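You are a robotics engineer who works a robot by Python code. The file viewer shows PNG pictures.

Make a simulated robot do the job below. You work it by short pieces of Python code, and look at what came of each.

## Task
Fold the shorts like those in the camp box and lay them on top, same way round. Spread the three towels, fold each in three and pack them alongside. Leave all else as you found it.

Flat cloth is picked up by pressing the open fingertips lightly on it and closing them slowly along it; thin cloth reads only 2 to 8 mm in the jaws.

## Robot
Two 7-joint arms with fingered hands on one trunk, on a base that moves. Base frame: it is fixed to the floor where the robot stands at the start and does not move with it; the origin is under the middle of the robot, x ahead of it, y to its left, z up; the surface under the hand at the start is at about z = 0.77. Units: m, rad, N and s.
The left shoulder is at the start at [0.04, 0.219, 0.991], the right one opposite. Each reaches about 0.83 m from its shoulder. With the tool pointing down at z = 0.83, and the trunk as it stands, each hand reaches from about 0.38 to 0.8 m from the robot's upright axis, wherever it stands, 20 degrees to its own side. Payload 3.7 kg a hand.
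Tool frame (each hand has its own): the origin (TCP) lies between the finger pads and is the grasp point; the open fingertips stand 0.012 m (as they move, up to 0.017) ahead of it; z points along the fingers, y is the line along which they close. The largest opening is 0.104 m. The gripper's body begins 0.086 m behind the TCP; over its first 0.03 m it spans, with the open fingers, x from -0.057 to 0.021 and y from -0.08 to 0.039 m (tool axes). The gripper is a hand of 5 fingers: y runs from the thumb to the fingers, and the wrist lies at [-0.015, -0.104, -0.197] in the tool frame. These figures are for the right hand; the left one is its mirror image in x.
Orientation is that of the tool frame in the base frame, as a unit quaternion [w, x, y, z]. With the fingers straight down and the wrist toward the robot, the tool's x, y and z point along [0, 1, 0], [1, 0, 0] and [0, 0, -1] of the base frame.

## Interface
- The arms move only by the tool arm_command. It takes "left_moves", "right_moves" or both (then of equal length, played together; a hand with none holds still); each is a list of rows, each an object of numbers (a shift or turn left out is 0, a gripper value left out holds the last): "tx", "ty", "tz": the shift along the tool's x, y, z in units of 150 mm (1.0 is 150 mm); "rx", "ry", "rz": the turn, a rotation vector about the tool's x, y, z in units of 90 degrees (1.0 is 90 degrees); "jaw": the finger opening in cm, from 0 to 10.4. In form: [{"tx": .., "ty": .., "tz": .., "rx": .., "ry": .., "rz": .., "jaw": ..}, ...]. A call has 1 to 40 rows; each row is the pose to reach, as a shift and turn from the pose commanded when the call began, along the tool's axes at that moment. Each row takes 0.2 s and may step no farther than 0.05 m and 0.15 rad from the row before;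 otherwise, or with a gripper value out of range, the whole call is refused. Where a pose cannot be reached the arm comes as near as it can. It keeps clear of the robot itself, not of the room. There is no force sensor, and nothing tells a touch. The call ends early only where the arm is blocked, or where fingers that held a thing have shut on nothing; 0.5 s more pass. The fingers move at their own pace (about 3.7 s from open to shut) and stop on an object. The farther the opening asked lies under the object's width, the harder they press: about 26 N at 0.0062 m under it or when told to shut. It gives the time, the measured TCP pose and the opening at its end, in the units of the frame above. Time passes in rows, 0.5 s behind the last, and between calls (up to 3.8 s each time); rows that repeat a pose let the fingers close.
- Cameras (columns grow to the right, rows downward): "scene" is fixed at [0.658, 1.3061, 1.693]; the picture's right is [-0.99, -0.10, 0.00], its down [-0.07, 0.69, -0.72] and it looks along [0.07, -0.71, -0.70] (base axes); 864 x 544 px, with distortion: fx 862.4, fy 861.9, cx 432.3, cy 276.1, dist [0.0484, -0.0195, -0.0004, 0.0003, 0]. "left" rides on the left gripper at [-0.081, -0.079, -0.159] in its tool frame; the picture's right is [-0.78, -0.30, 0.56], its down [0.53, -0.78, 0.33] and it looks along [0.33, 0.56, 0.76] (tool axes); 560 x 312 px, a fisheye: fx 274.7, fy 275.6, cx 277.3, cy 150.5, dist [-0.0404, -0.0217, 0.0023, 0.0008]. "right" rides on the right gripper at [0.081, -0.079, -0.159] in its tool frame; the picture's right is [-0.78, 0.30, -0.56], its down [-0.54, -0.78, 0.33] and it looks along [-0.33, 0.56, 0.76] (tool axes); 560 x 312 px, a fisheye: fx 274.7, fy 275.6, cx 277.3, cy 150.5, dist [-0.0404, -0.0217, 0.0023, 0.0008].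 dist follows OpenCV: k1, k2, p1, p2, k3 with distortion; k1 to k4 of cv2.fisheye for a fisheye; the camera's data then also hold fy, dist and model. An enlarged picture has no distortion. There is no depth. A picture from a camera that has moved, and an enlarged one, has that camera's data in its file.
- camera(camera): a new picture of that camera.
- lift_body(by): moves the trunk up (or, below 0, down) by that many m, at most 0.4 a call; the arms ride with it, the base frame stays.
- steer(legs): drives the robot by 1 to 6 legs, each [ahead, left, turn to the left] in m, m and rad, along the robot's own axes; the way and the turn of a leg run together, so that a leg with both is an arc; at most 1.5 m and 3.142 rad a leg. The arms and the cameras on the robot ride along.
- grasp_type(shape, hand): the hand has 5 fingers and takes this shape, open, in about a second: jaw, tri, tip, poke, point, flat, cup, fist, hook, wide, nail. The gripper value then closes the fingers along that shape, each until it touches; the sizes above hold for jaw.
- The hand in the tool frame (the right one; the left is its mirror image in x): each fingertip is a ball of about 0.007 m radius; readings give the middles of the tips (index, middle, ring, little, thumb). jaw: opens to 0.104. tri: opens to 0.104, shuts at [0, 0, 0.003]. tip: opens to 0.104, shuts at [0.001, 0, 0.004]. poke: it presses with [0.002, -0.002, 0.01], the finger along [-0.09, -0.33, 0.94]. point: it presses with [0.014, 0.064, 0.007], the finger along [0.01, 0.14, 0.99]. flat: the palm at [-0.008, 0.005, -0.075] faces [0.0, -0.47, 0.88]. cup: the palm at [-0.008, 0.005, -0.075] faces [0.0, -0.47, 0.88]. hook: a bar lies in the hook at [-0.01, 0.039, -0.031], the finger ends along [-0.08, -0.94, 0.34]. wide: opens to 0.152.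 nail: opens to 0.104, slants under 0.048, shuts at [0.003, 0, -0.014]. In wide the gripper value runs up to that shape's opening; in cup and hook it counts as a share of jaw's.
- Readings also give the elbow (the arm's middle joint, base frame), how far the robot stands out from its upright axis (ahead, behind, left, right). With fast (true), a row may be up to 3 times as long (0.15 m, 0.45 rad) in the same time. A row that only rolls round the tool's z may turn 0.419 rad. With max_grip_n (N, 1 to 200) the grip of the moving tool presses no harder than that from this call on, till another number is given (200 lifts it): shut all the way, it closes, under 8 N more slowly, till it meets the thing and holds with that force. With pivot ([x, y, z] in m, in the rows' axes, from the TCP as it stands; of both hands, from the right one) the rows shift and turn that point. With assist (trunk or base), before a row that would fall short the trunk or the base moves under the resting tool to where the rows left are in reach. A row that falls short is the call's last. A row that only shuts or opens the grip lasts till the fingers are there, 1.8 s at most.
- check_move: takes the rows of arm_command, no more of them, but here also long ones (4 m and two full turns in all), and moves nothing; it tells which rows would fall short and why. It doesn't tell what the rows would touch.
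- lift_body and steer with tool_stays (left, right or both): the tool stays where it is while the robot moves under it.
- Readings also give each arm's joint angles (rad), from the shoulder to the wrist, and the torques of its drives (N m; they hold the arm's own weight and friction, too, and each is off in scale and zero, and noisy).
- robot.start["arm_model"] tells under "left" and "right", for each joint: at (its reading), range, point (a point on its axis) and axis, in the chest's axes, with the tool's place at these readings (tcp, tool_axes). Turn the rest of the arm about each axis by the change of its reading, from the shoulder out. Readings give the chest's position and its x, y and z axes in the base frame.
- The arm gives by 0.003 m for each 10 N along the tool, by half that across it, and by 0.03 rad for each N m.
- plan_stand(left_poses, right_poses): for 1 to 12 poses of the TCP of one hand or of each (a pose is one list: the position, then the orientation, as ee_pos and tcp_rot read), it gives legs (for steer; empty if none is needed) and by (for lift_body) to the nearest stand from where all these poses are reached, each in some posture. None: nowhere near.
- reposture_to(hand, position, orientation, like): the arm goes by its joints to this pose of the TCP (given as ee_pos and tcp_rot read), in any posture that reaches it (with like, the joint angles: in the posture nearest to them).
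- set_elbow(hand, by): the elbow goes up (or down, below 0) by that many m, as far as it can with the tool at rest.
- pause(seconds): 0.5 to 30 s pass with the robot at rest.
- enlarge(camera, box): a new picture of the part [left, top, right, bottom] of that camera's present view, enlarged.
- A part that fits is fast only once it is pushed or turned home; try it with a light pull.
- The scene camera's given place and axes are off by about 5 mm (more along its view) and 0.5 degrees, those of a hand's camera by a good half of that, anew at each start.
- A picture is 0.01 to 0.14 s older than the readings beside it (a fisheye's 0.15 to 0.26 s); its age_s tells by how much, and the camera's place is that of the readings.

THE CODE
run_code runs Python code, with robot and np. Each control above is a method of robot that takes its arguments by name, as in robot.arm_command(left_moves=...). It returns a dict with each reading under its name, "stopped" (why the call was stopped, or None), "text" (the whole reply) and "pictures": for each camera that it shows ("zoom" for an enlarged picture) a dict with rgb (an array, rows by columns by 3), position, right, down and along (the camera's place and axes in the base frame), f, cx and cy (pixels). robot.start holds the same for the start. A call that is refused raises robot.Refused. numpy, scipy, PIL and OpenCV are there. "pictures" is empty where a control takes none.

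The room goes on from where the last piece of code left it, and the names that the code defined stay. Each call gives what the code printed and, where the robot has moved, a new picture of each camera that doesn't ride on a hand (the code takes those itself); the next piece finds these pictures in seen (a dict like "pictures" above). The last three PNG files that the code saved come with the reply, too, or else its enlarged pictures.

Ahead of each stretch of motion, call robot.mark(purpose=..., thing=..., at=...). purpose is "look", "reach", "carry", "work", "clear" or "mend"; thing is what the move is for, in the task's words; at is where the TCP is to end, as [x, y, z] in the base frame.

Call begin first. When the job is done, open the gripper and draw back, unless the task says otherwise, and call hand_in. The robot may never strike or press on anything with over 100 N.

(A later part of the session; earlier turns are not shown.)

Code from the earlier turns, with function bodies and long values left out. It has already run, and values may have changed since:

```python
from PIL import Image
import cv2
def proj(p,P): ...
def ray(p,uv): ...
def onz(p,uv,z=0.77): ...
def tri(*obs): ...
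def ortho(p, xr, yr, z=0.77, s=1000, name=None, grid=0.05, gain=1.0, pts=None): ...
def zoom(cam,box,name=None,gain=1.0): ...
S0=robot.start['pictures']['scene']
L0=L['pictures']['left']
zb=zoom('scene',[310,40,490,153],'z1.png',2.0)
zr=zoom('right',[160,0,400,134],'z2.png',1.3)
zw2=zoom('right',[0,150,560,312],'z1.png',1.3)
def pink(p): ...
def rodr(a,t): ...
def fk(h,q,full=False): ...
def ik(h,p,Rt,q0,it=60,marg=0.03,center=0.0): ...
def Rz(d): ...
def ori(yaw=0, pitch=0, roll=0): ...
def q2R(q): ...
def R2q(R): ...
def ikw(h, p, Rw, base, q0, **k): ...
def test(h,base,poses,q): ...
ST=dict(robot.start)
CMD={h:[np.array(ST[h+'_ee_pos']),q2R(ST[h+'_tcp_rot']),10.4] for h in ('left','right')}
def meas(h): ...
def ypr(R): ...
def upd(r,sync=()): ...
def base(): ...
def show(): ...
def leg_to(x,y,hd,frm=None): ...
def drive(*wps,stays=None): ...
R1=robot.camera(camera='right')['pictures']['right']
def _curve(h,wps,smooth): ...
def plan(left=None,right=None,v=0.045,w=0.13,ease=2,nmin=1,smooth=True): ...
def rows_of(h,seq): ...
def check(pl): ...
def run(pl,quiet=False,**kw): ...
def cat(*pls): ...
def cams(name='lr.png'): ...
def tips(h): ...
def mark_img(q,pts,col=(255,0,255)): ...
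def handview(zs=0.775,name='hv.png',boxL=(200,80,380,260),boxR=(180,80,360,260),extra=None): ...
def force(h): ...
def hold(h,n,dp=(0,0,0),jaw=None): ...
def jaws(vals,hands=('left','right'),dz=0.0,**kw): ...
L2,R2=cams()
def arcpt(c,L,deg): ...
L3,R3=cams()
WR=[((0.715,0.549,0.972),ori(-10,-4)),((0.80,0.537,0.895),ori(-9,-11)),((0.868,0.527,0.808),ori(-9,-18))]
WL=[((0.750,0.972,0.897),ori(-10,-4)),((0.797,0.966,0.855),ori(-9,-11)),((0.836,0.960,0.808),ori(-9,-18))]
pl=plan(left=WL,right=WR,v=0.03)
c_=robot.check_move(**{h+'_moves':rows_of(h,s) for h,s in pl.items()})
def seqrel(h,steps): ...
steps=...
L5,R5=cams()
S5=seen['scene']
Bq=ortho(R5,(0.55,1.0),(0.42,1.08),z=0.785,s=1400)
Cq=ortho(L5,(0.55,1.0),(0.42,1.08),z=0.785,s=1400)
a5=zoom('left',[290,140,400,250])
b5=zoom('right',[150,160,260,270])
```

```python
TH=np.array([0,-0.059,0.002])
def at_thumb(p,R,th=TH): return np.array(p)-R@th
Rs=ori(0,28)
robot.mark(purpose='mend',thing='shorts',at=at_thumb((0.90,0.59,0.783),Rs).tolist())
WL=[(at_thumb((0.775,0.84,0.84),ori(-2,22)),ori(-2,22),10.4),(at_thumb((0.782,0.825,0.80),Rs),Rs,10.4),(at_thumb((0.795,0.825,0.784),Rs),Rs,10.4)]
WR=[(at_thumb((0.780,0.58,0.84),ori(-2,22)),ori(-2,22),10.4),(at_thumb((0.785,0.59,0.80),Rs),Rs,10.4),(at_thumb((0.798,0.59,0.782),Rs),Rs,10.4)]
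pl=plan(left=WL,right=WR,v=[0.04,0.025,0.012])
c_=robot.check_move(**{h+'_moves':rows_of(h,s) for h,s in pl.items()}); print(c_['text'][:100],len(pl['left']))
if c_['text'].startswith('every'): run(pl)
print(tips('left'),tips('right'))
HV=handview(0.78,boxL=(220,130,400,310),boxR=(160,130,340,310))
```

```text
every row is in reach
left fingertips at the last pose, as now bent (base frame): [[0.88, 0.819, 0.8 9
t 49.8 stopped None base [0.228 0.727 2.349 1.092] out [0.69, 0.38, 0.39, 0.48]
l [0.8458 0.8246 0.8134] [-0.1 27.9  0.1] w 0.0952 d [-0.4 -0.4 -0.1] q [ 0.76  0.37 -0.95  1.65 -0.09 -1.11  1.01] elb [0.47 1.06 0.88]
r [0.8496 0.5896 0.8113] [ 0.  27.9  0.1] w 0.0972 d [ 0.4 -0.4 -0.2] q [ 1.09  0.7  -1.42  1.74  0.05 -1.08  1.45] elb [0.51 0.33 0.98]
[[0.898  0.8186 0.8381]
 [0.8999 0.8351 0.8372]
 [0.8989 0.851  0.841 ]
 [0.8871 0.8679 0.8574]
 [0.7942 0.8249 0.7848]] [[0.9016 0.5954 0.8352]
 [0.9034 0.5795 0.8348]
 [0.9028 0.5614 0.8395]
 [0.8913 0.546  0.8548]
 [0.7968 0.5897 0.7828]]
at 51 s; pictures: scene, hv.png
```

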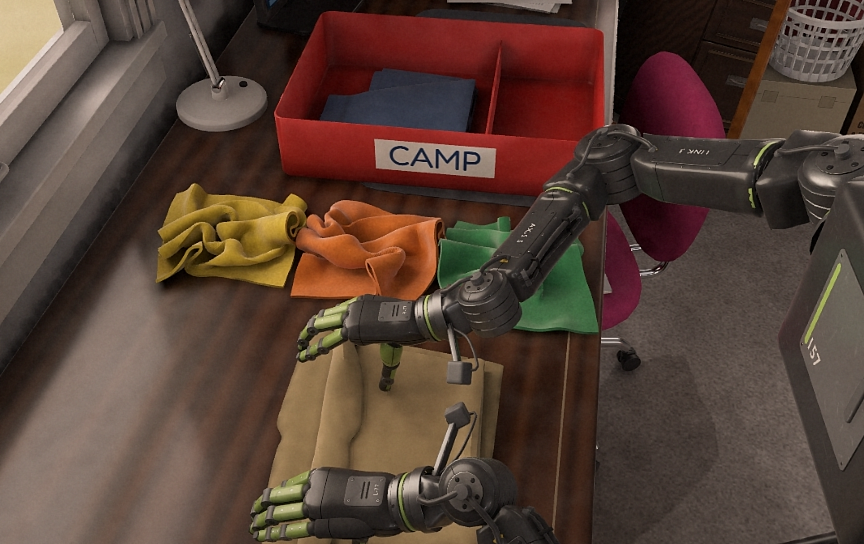

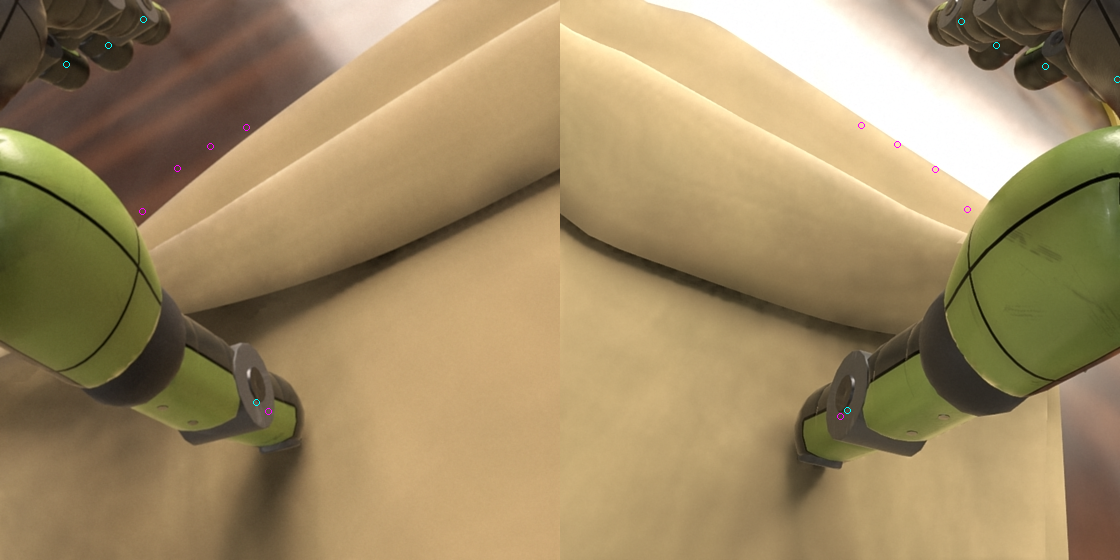

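```python
WL=[(at_thumb((0.868,0.825,0.784),Rs),Rs,10.4)]
WR=[(at_thumb((0.875,0.59,0.782),Rs),Rs,10.4)]
run(plan(left=WL,right=WR,v=0.012,ease=1))
HV=handview(0.78,boxL=(220,130,400,310),boxR=(160,130,340,310))
z5=zoom('scene',[180,290,520,544],'z1.png',1.4)
```

```text
t 55.6 stopped None base [0.228 0.727 2.349 1.09 ] out [0.76, 0.38, 0.36, 0.44]
l [0.9184 0.825  0.8134] [-0.1 27.9  0.1] w 0.0952 d [-0.8  0.  -0.1] q [ 0.9   0.26 -0.95  1.3  -0.02 -0.92  0.96] elb [0.51 1.02 0.91]
r [0.926  0.591  0.8115] [-0.  27.8  0. ] w 0.0972 d [-0.2  1.   0. ] q [ 1.16  0.56 -1.42  1.4   0.14 -0.88  1.37] elb [0.54 0.37 0.98]
at 58 s; pictures: scene, hv.png, z1.png
```

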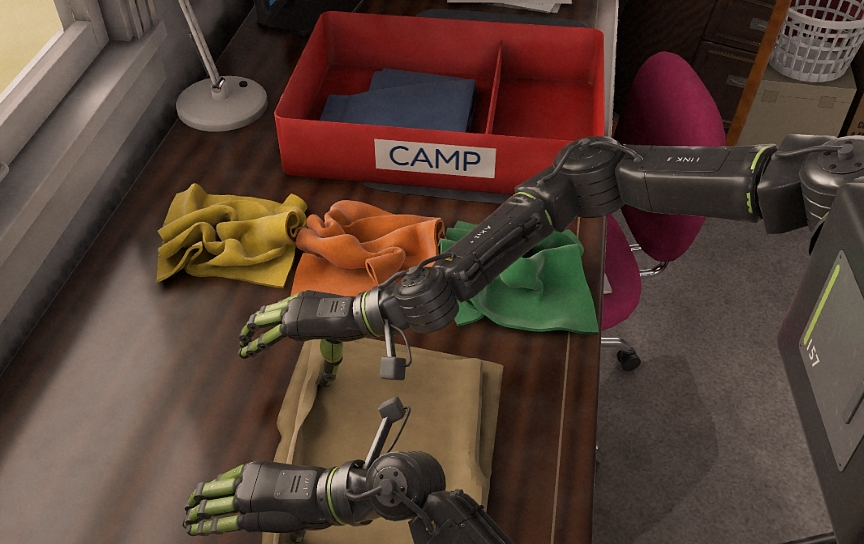

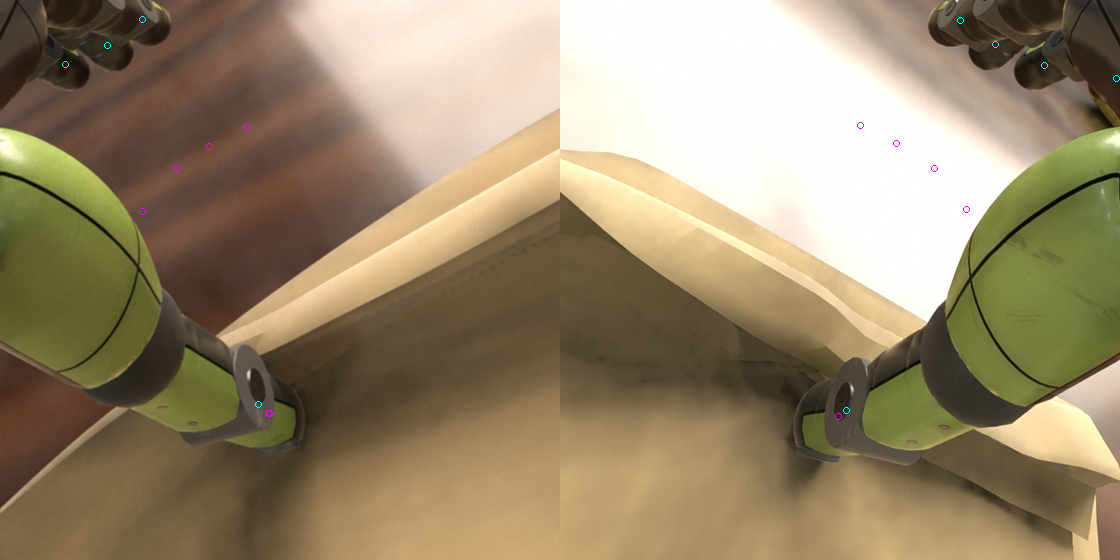

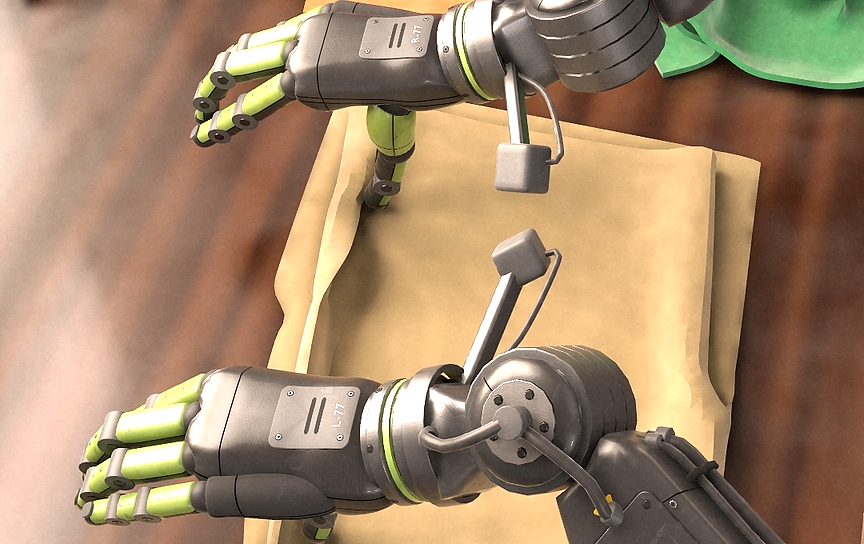

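```python
WL=[(at_thumb((0.915,0.825,0.784),Rs),Rs,10.4),(at_thumb((0.925,0.825,0.80),Rs),Rs,10.4),(at_thumb((0.89,0.84,0.87),ori(0,20)),ori(0,20),10.4)]
WR=[(at_thumb((0.935,0.585,0.782),Rs),Rs,10.4),(at_thumb((0.945,0.585,0.80),Rs),Rs,10.4),(at_thumb((0.90,0.56,0.87),ori(0,20)),ori(0,20),10.4)]
run(plan(left=WL,right=WR,v=[0.013,0.02,0.035],ease=1))
L6,R6=cams()
z5=zoom('scene',[180,290,520,544],'z1.png',1.4)
```

```text
t 62.3 stopped None base [0.228 0.727 2.349 1.091] out [0.79, 0.38, 0.35, 0.44]
l [0.9446 0.8403 0.892 ] [-0.  20.1  0.3] w 0.0952 d [-0.2  0.3 -0.1] q [ 1.14  0.24 -0.91  1.18  0.31 -1.07  0.74] elb [0.54 1.02 0.97]
r [0.9546 0.5602 0.8918] [-0.2 20.2 -0.1] w 0.0983 d [-0.2  0.2 -0.3] q [ 1.41  0.57 -1.45  1.27  0.61 -0.89  1.04] elb [0.55 0.37 1.05]
at 64 s; pictures: scene, lr.png, z1.png
```

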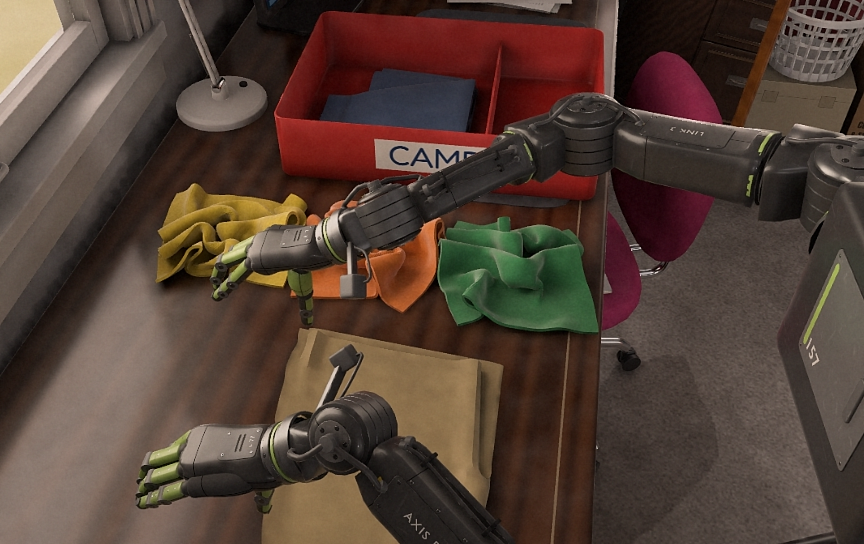

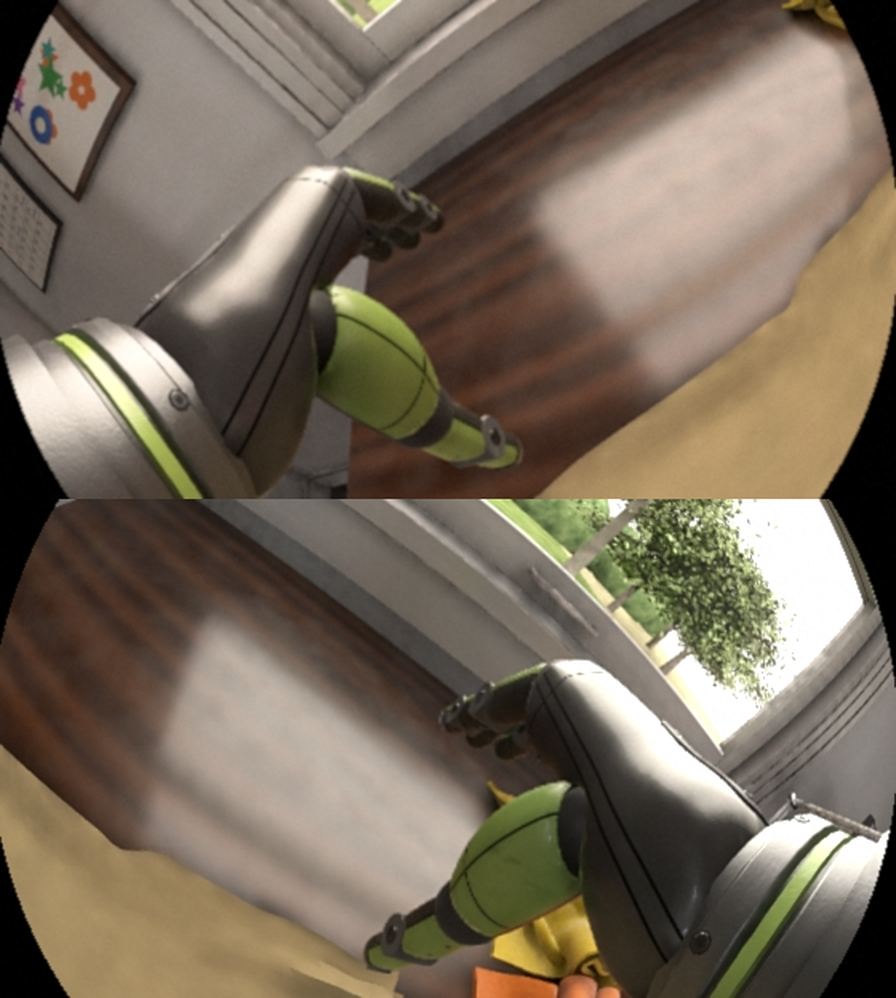

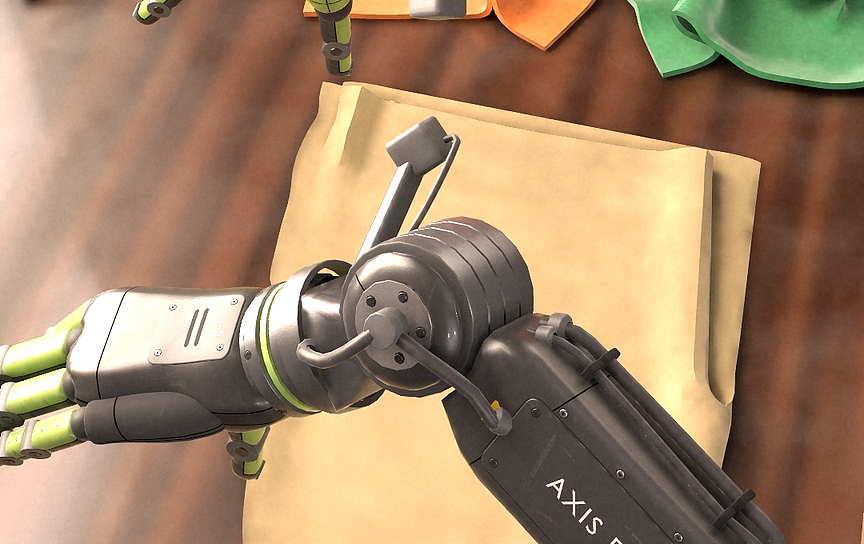

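```python
wl=zoom('left',[300,120,560,312]); wr=zoom('right',[0,120,260,312]); print(wl['f'],wr['f'])
A=ortho(wl,(0.55,1.0),(0.42,1.08),z=0.78,s=1300); Bq=ortho(wr,(0.55,1.0),(0.42,1.08),z=0.78,s=1300)
Image.fromarray(np.vstack([np.array(A),np.array(Bq)])).save('o1.png')
ortho(z5,(0.55,1.0),(0.42,1.08),z=0.78,s=1300,name='o2.png',gain=1.3)
# blue pair
print('waist outer corner',tri((zb,(93,262)),(zr,(377,253))))
print('waist inner corner',[onz(zr,(229,102),z) for z in (0.80,0.81)])
print('hem outer corner',tri((zb,(312,152)),(zr,(431,355))))
for z in (0.80,0.81): print(z,'fold outer',onz(zb,(793,190),z),'fold near',onz(zb,(748,440),z),'centre edge',onz(zr,(80,248),z))
print('lower pair',onz(zb,(352,137),0.785),onz(zb,(805,235),0.79))
```

```text
130.5 237.6
waist outer corner (array([ 0.9963, -0.0779,  0.7957]), [0.0001, 0.0001])
waist inner corner [array([1.0023, 0.1151, 0.8   ]), array([0.9831, 0.1132, 0.81  ])]
hem outer corner (array([ 0.9235, -0.1719,  0.7948]), [0.0015, 0.0015])
0.8 fold outer [ 0.7247 -0.1519  0.8   ] fold near [0.7297 0.023  0.8   ] centre edge [0.749 0.124 0.8  ]
0.81 fold outer [ 0.7239 -0.1356  0.81  ] fold near [0.7289 0.0374 0.81  ] centre edge [0.7395 0.1218 0.81  ]
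lower pair [ 0.9109 -0.1987  0.785 ] [ 0.7184 -0.1351  0.79  ]
at 67 s; pictures: o1.png, o2.png
```

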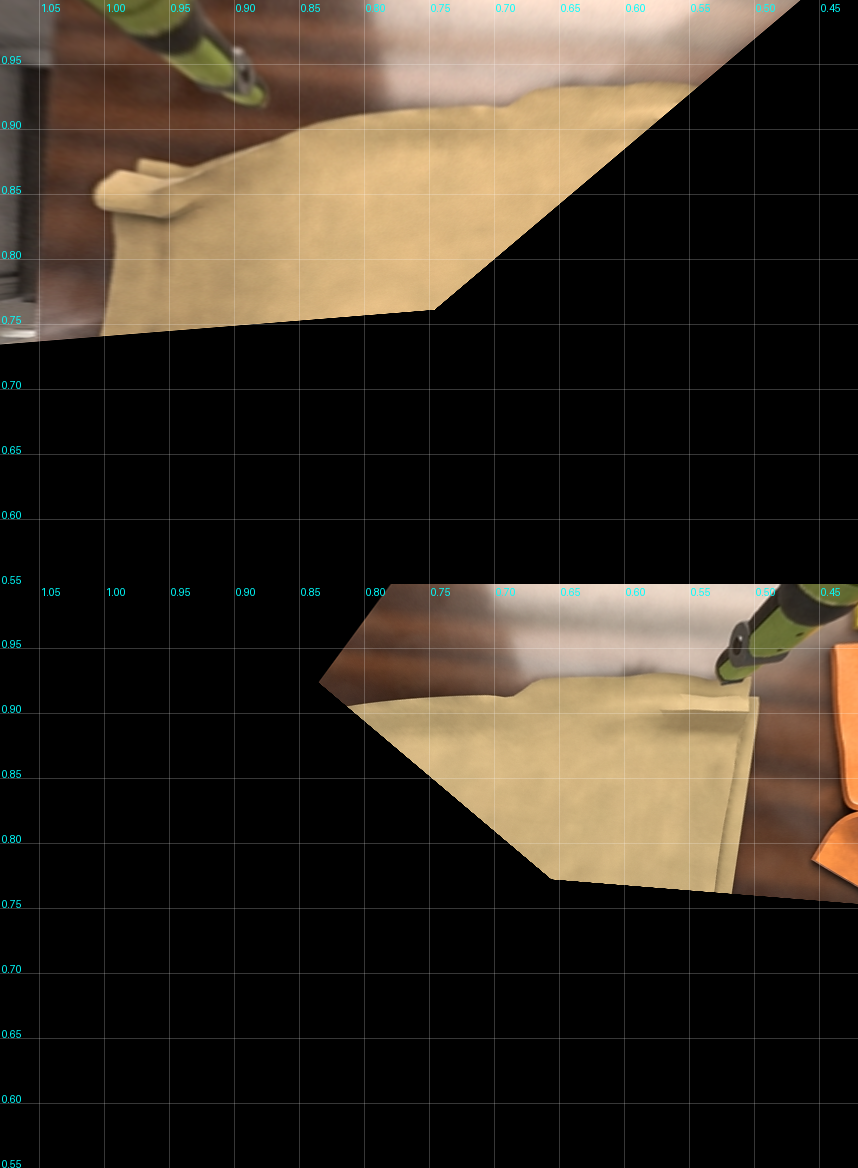

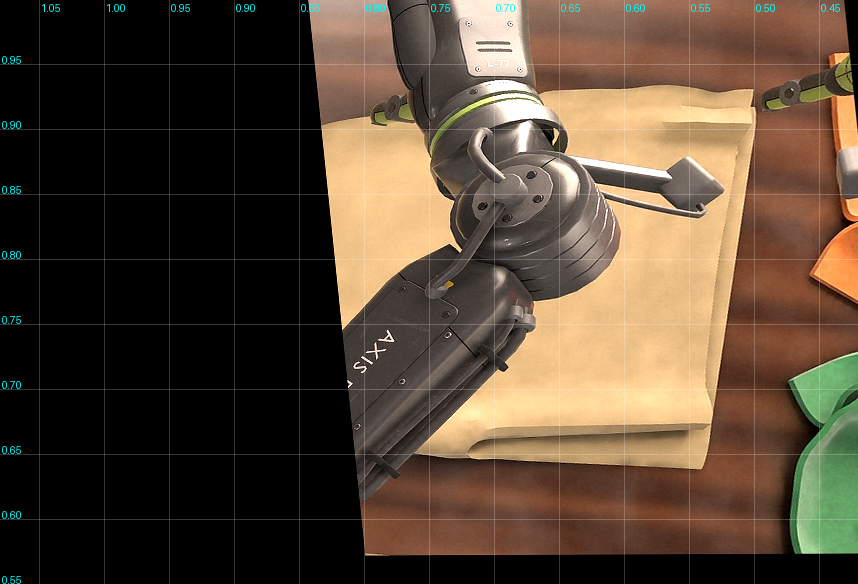

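```python
print('lamp head',tri((zw2,(400,125)),(R1,(755/1.5,(645-468)/1.5)),(R2,(828/1.6,(560-499)/1.6))))
print('lamp elbow',tri((R1,(698/1.5,(575-468)/1.5)),(R2,(765/1.6,(520-499)/1.6)),(R5,(796/1.6,(683-499)/1.6))))
print('wheel',tri((S0,(628,360)),(L0,(897/2,294/2))) ,tri((S0,(628,360)),(L0,(930/2,424/2)),(R2,(418/1.6,(905-499)/1.6))))
print('ped corner',onz(R2,(290/1.6,(811-499)/1.6),0.0),onz(L0,(748/2,474/2),0.0))
B3=(0.27,0.46,28,1.09);B4=(0.27,0.46,-20,1.09)
PL=np.array([0.687,0.735,0.785]);PR=np.array([0.889,0.703,0.783])
a=test('left',B3,[('mid',(0.76,0.8,0.9),ori(50,8)),('pick',PL,ori(73,2,-3)),('up',PL+[0,-0.03,0.2],ori(65,10,-3))],ST['left_joint angles'])
b=test('right',B3,[('mid',(0.93,0.66,0.9),ori(55,8)),('pick',PR,ori(89,2,3)),('up',PR+[0,-0.03,0.2],ori(81,10,3))],ST['right_joint angles'])
```

```text
lamp head (array([ 0.9893, -0.0513,  1.1206]), [0.0177, 0.0079, 0.0138])
lamp elbow (array([ 1.2536, -0.0713,  1.0423]), [0.0036, 0.0019, 0.0018])
wheel (array([0.4708, 0.268 , 0.565 ]), [0.0673, 0.0673]) (array([0.3925, 0.2709, 0.3906]), [0.0732, 0.0336, 0.1022])
ped corner [0.5484 0.5329 0.    ] [0.5387 0.5687 0.    ]
l mid err 0.000 0.00 [ 1.09  0.18 -0.93  1.55  0.21 -1.82  1.15] elbow [0.43 0.84 0.96]
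l pick err 0.000 0.00 [ 1.14  0.23 -1.41  1.65  0.52 -1.95  2.02] elbow [0.43 0.85 0.96]
l up err 0.000 0.00 [ 1.91  0.16 -1.7   1.77  1.19 -1.89  2.16] elbow [0.45 0.84 1.19]
r mid err 0.000 0.00 [ 1.49  0.53 -1.46  1.18  1.32 -0.84  0.23] elbow [0.72 0.29 1.07]
r pick err 0.000 0.00 [ 1.31  0.16 -1.27  0.47  1.79 -1.04 -0.94] elbow [0.69 0.4  1.01]
r up err 0.000 0.00 [ 1.53  0.48 -1.22  1.04  1.73 -1.1  -0.42] elbow [0.72 0.3  1.09]
at 67 s; pictures: none, as the robot has not moved
```

```python
w6=zoom('right',[400,100,560,312]); print(w6['f'])
def view(p,target,fov=30,n=500):
    d=np.array(target)-p['position']; d/=np.linalg.norm(d); r=np.cross(d,[0,0,1.]); r/=np.linalg.norm(r); dn=np.cross(d,r)
    f=n/2/np.tan(np.radians(fov/2)); U,V=np.meshgrid(np.arange(n)-n/2+.5,np.arange(n)-n/2+.5)
    P=p['position']+d+U[...,None]/f*r+V[...,None]/f*dn; uv=proj(p,P).astype(np.float32)
    return dict(rgb=cv2.remap(p['rgb'],uv[...,0],uv[...,1],cv2.INTER_CUBIC),position=p['position'],right=r,down=dn,along=d,f=f,cx=n/2-.5,cy=n/2-.5)
T=(1.03,-0.05,1.12)
VV=[view(zw2,T,45,400),view(R1,T,30,400),view(R2,T,30,400),view(R3,T,35,400),view(R5,T,45,400),view(w6,T,45,400)]
Image.fromarray(np.vstack([np.hstack([v['rgb'] for v in VV[:3]]),np.hstack([v['rgb'] for v in VV[3:]])])).save('o1.png')
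Image.fromarray(w6['rgb']).save('z1.png')
```

```text
130.5
at 69 s; pictures: o1.png, z1.png
```

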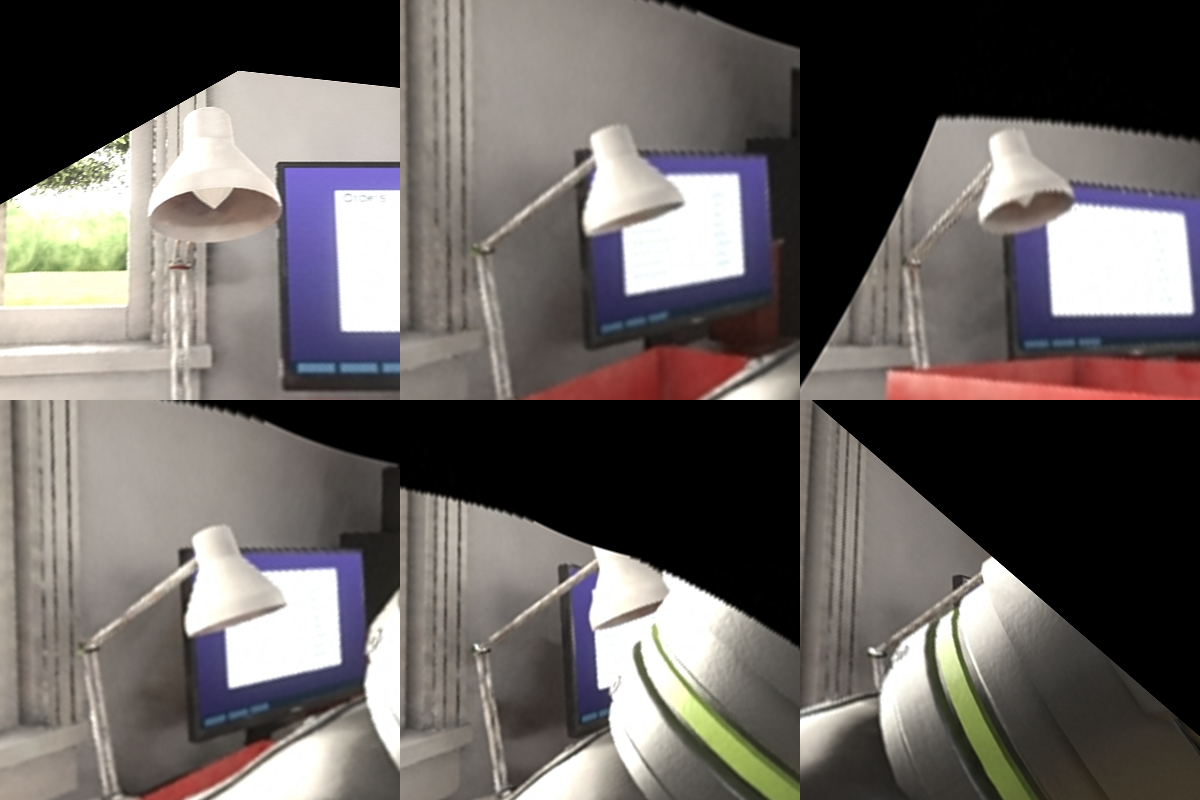

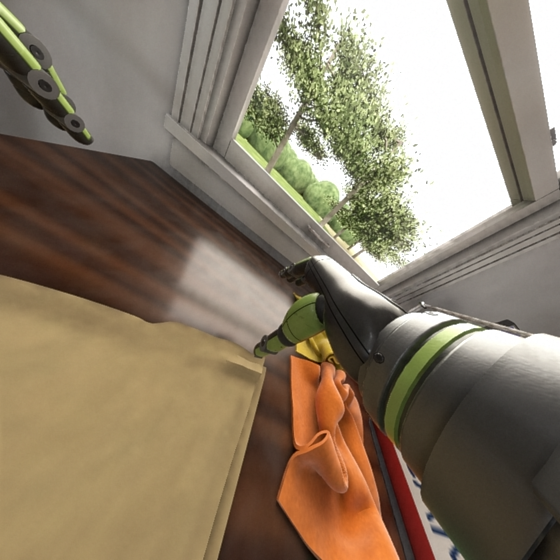

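```python
c_rim,e=tri((VV[0],(215,214)),(VV[1],(234,219)),(VV[2],(226,210)),(VV[3],(236,220))); print('rim centre',c_rim,e)
print('top',tri((VV[0],(207,110)),(VV[1],(208,129)),(VV[2],(206,132)),(VV[3],(210,130))))
for v,wd in zip(VV[:4],(133,103,97,104)): print('dia',wd/v['f']*np.linalg.norm(c_rim-v['position']))
print('wheel',onz(S0,(628,360),0.025),onz(L0,(930/2,424/2),0.025),onz(R2,(418/1.6,(905-499)/1.6),0.025))
print('monitor corner',tri((VV[0],(278,162)),(VV[1],(175,151)),(VV[3],(180,149))))
```

```text
rim centre [ 0.9778 -0.053   1.0977] [0.0028, 0.0022, 0.0034, 0.0029]
top (array([ 1.0172, -0.0536,  1.2159]), [0.0047, 0.0027, 0.0033, 0.0043])
dia 0.13601255047165492
dia 0.1343181599313706
dia 0.13553762661202878
dia 0.1344436074302313
wheel [ 0.3131 -0.1435  0.025 ] [0.4274 0.192  0.025 ] [0.4169 0.1773 0.025 ]
monitor corner (array([ 1.1657, -0.1981,  1.19  ]), [0.0032, 0.0033, 0.003])
at 69 s; pictures: none, as the robot has not moved
```

```python
robot.mark(purpose='reach',thing='shorts',at=[0.889,0.703,0.785])
r=drive((0.265,0.462,28)); show()
L7,R7=cams()
```

```text
t 71.8 stopped None base [ 0.265  0.465 27.96   1.091] out [0.79, 0.38, 0.35, 0.44]
l [0.8615 0.8772 0.8917] [25.6 20.   0.1] w 0.0952 d [0. 0. 0.] q [ 1.13  0.23 -0.91  1.18  0.31 -1.07  0.74] elb [0.42 0.86 0.97]
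r [0.9917 0.6303 0.8915] [25.7 20.1  0.1] w 0.0983 d [0. 0. 0.] q [ 1.41  0.57 -1.45  1.27  0.62 -0.89  1.04] elb [0.71 0.28 1.05]
at 73 s; pictures: scene, lr.png
```

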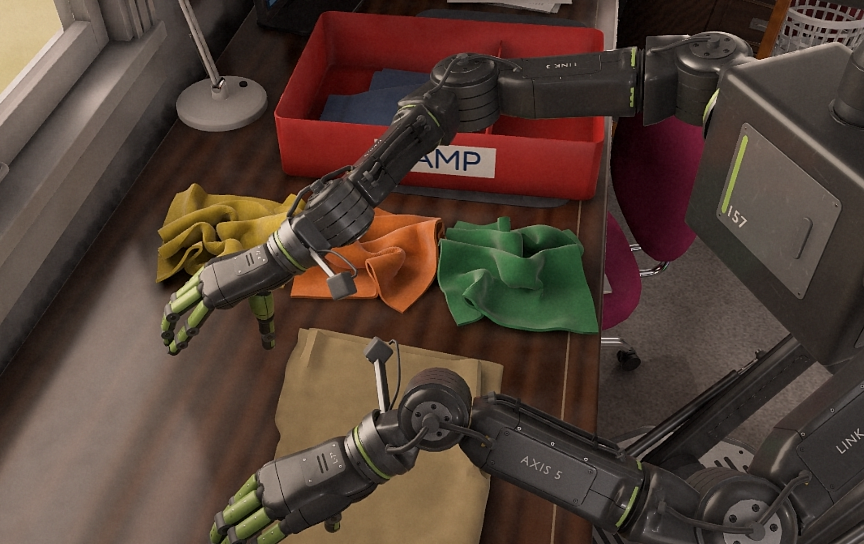

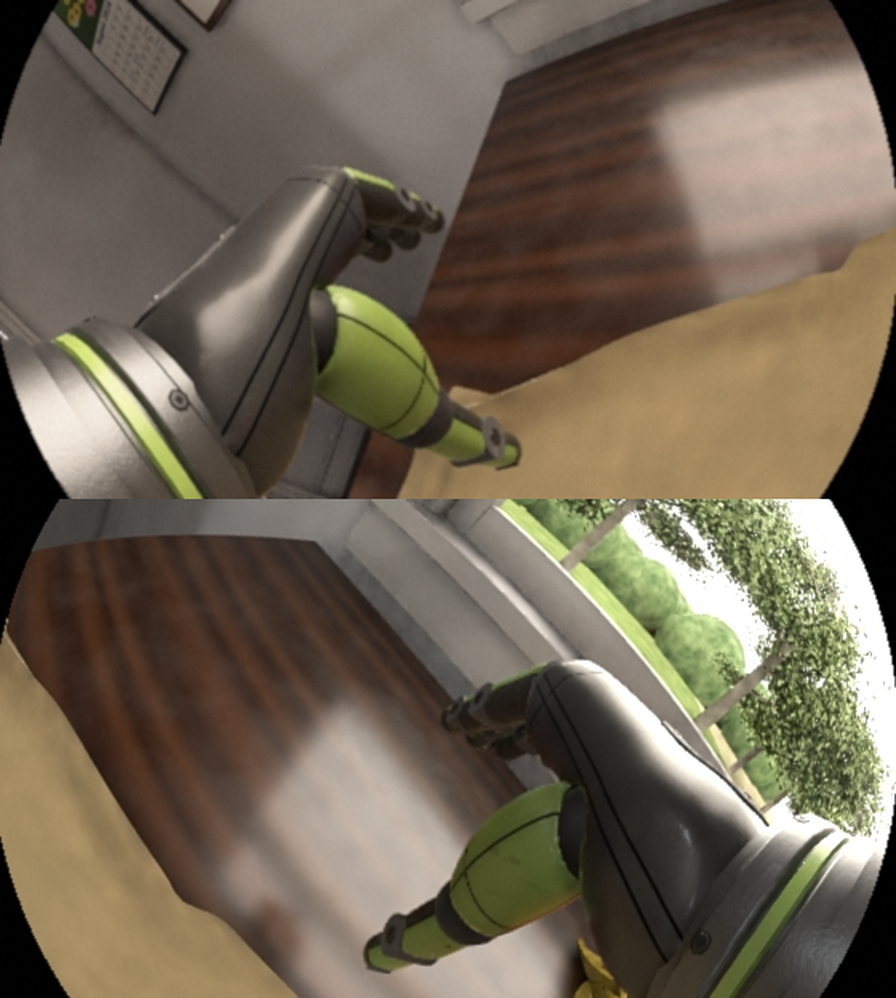

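```python
RLp=ori(72,1.5,-1);RRp=ori(90,1.5,1)
WL=[((0.76,0.80,0.875),ori(52,9,0),7.5),((0.686,0.736,0.825),RLp,7.5)]
WR=[((0.94,0.675,0.875),ori(60,9,0),7.5),((0.890,0.703,0.825),RRp,7.5)]
pl=plan(left=WL,right=WR)
c_=robot.check_move(**{h+'_moves':rows_of(h,s) for h,s in pl.items()}); print(c_['text'][:400],len(pl['left']))
if c_['text'].startswith('every'):
    run(pl); HV=handview(0.78,boxL=(190,70,420,300),boxR=(140,70,370,300))
```

```text
every row is in reach
left fingertips at the last pose, as now bent (base frame): [[0.709, 0.79, 0.823], [0.694, 0.796, 0.822], [0.679, 0.802, 0.826], [0.662, 0.804, 0.844], [0.667, 0.679, 0.822]]
right fingertips at the last pose, as now bent (base frame): [[0.884, 0.761, 0.824], [0.901, 0.763, 0.823], [0.918, 0.764, 0.826], [0.933, 0.76, 0.845], [0.889, 0.644, 0.822]] 11
t 78.8 stopped None base [ 0.265  0.466 27.96   1.091] out [0.74, 0.38, 0.32, 0.34]
l [0.6854 0.7364 0.8247] [71.9  1.4 -1. ] w 0.0745 d [-0.6  0.4 -0.3] q [ 1.24  0.2  -1.4   1.65  0.63 -2.01  1.99] elb [0.44 0.86 0.99]
r [0.8897 0.7037 0.8252] [90.1  1.6  1. ] w 0.0754 d [-0.3  0.7  0.2] q [ 1.36  0.23 -1.27  0.62  1.75 -1.08 -0.86] elb [0.7  0.39 1.03]
at 79 s; pictures: scene, hv.png
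```

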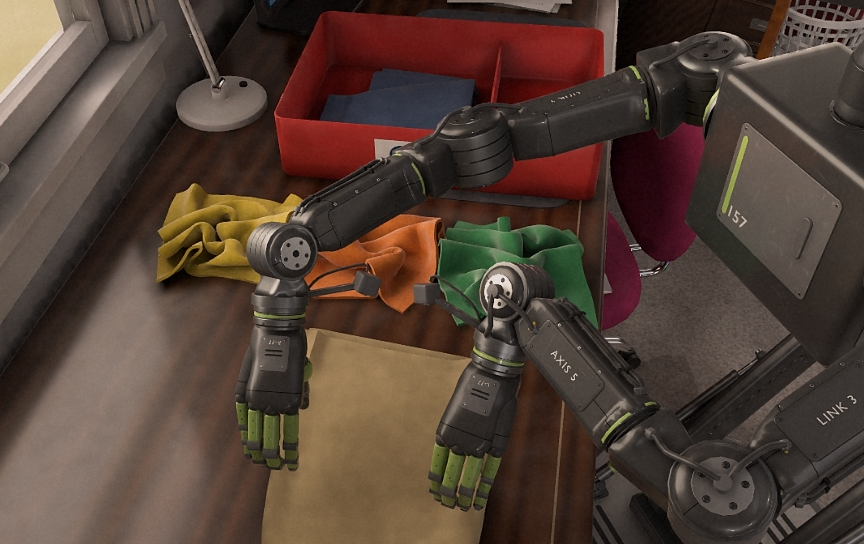

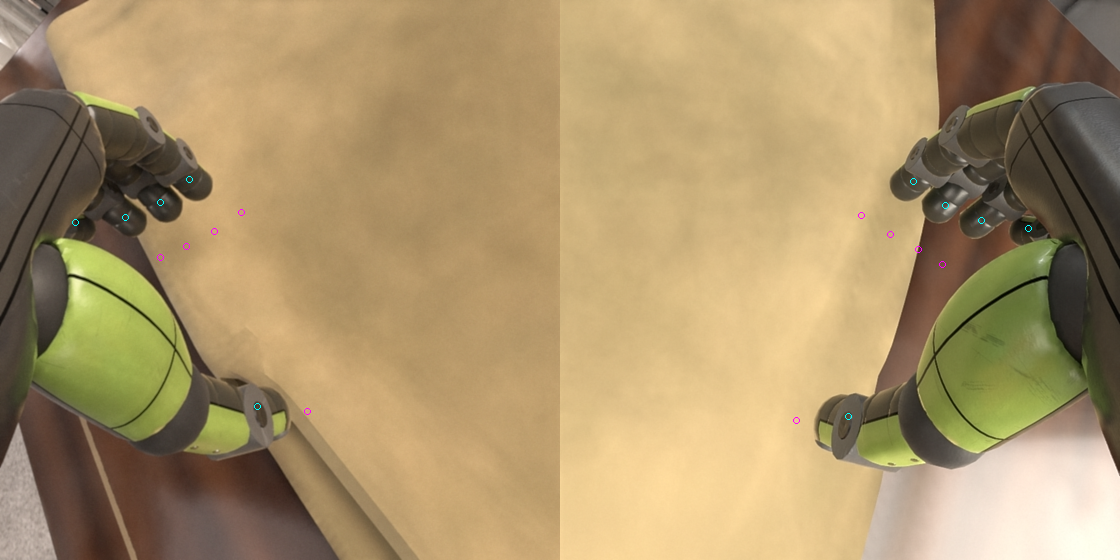

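```python
tq0={h:np.array(ST[h+'_joint torques']) for h in CMD}
def fz(h):
    J=force(h)[:4]; d=(np.array(ST[h+'_joint torques'])-tq0[h])[:4]; return float(-(J[:,2]@d)/(J[:,2]@J[:,2]))
run(plan(left=[((0.692,0.735,0.7795),RLp,7.5)],right=[((0.886,0.703,0.7785),RRp,7.5)],v=0.015,ease=1))
for h in CMD: print(h,'fz',round(fz(h),1),tips(h)[:,2])
HV=handview(0.78,boxL=(190,70,420,300),boxR=(140,70,370,300))
```

```text
t 80.1 stopped None base [ 0.263  0.466 27.96   1.091] out [0.73, 0.38, 0.31, 0.33]
l [0.6914 0.7359 0.7841] [71.9  1.3 -1.2] w 0.0742 d [-0.6  0.9  4.6] q [ 1.26  0.19 -1.55  1.57  0.69 -1.87  2.08] elb [0.44 0.85 1.  ]
r [0.8856 0.7041 0.783 ] [90.1  1.5  0.8] w 0.0752 d [-0.4  1.1  4.5] q [ 1.3   0.2  -1.26  0.55  1.75 -1.02 -0.93] elb [0.69 0.4  1.01]
left fz 8.4 [0.7824 0.7815 0.7845 0.7981 0.7798]
right fz 4.3 [0.78   0.7803 0.7839 0.7968 0.7789]
at 80 s; pictures: scene, hv.png
```

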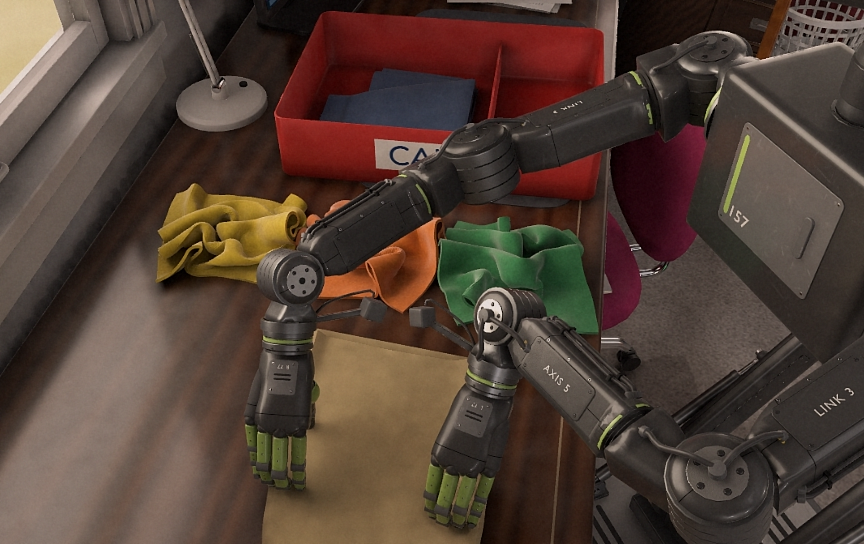

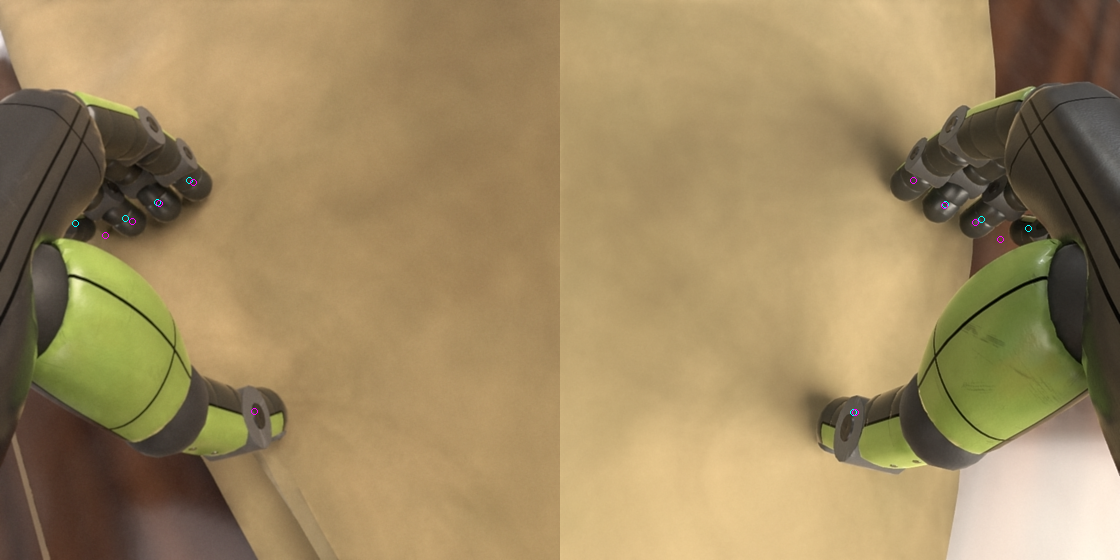

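```python
jaws([6.5,5.5,4.5,3.5,2.5,1.5,0,0],dz=-0.0005,max_grip_n=15)
for h in CMD: print(h,'fz',round(fz(h),1),ST[h+'_fingertips'])
HV=handview(0.78,boxL=(190,70,420,300),boxR=(140,70,370,300))
z5=zoom('scene',[200,300,540,544],'z1.png',1.4)
```

```text
t 84.4 stopped None base [ 0.263  0.466 27.96   1.091] out [0.73, 0.38, 0.31, 0.33]
l [0.6932 0.7362 0.7836] [71.9  2.  -1.3] w 0.0198 d [1.2 1.2 4.6] q [ 1.27  0.19 -1.56  1.57  0.68 -1.87  2.08] elb [0.44 0.85 1.  ]
r [0.8849 0.705  0.7824] [90.1  1.8  0.9] w 0.016 d [-1.1  2.   4.4] q [ 1.3   0.2  -1.26  0.55  1.76 -1.02 -0.93] elb [0.69 0.39 1.01]
left fz 8.3 [[-0.0059, 0.016, 0.0035], [0.0114, 0.018, 0.0028], [0.0272, 0.0147, 0.0006], [0.0435, 0.0156, -0.0116], [-0.0022, -0.0049, -0.0012]]
right fz 4.5 [[0.0056, 0.013, 0.0038], [-0.0108, 0.0158, 0.0025], [-0.0276, 0.0127, 0.0007], [-0.0418, 0.0134, -0.0115], [0.0018, -0.007, 0.0002]]
at 85 s; pictures: scene, hv.png, z1.png
```

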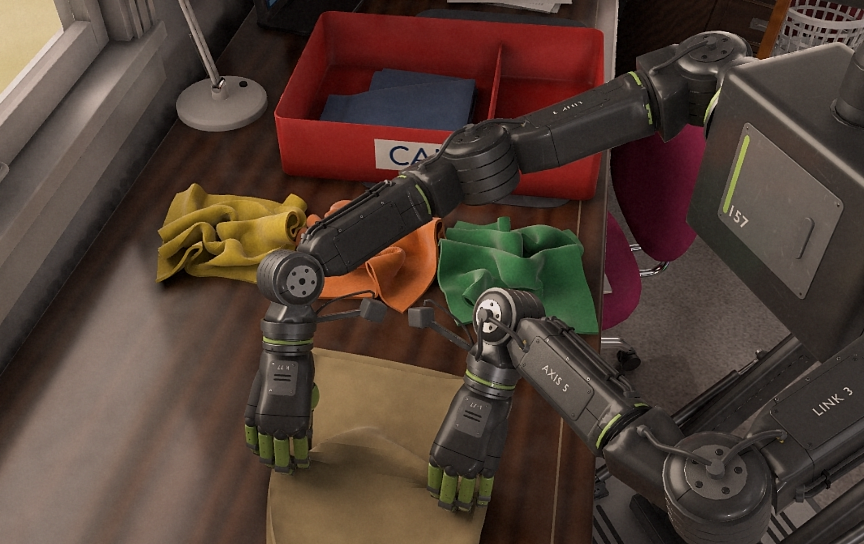

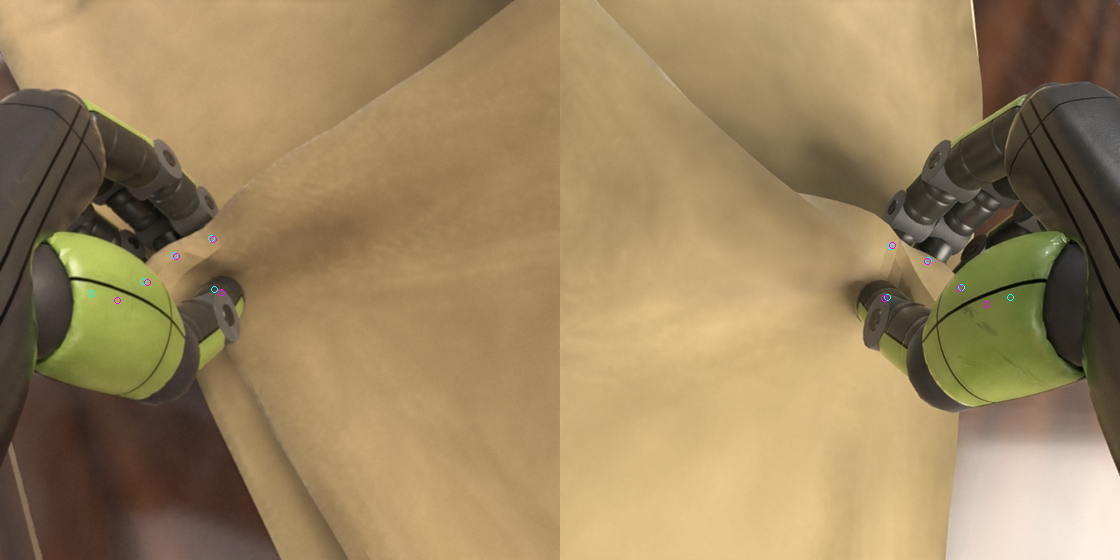

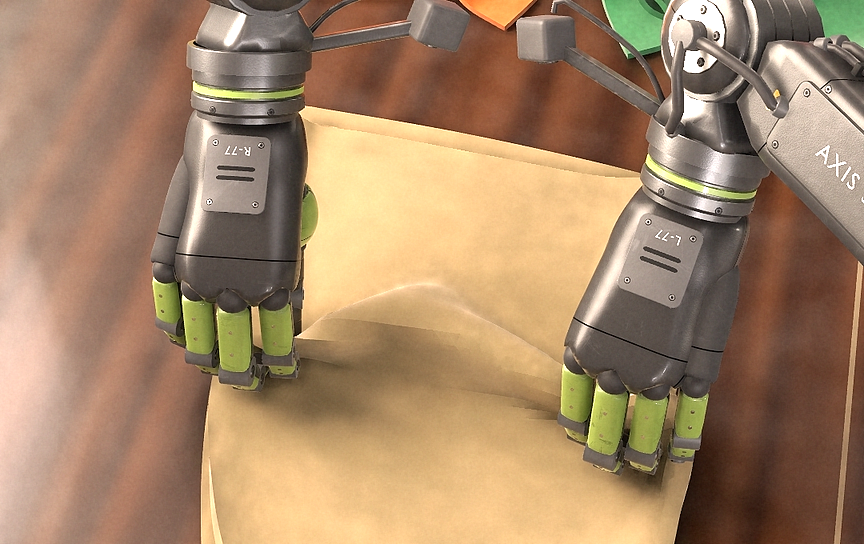

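```python
def pair(c,hd,sp,pitch,dyl=-9,dyr=9,jaw=None,rl=0,rr=0):
    c=np.array(c,float); l=np.array([-np.sin(np.radians(hd)),np.cos(np.radians(hd)),0])*sp/2
    return (c+l,ori(hd+dyl,pitch,rl),jaw),(c-l,ori(hd+dyr,pitch,rr),jaw)
def go2(prs,do=True,**k):
    kw={x:k.pop(x) for x in ('max_grip_n','fast') if x in k}
    pl=plan(left=[p[0] for p in prs],right=[p[1] for p in prs],**k); return go(pl,do,**kw)
def go(pl,do=True,**kw):
    n=len(next(iter(pl.values())))
    sub={h:s[:40] for h,s in pl.items()}
    c_=robot.check_move(**{h+'_moves':rows_of(h,s) for h,s in sub.items()}); ok=c_['text'].startswith('every')
    print('rows',n,'OK' if ok else c_['text'][:900])
    if ok and do: run(pl,**kw)
    return ok
robot.mark(purpose='work',thing='shorts',at=[0.86,0.61,1.16])
prs=[pair((0.789,0.719,0.81),81,0.197,2),pair((0.789,0.717,0.90),79,0.199,7),pair((0.79,0.70,1.03),70,0.20,20),pair((0.81,0.66,1.16),55,0.20,35)]
go2(prs,v=[0.015,0.03,0.04,0.04])
L8,R8=cams()
```

```text
rows 14 OK
t 88.7 stopped None base [ 0.265  0.465 27.96   1.091] out [0.66, 0.38, 0.3, 0.52]
l [0.7275 0.7173 1.1593] [46.  34.8  0. ] w 0.0121 d [-0.6 -0.1 -0.7] q [ 2.28  0.15 -1.77  1.72  1.03 -1.7   1.78] elb [0.4  0.81 1.3 ]
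r [0.8916 0.6029 1.1603] [64.1 34.9  0. ] w 0.0113 d [-0.3  0.3  0.3] q [ 1.67  0.87 -1.14  1.54  1.54 -0.82  0.08] elb [0.7  0.19 1.12]
at 90 s; pictures: scene, lr.png
```

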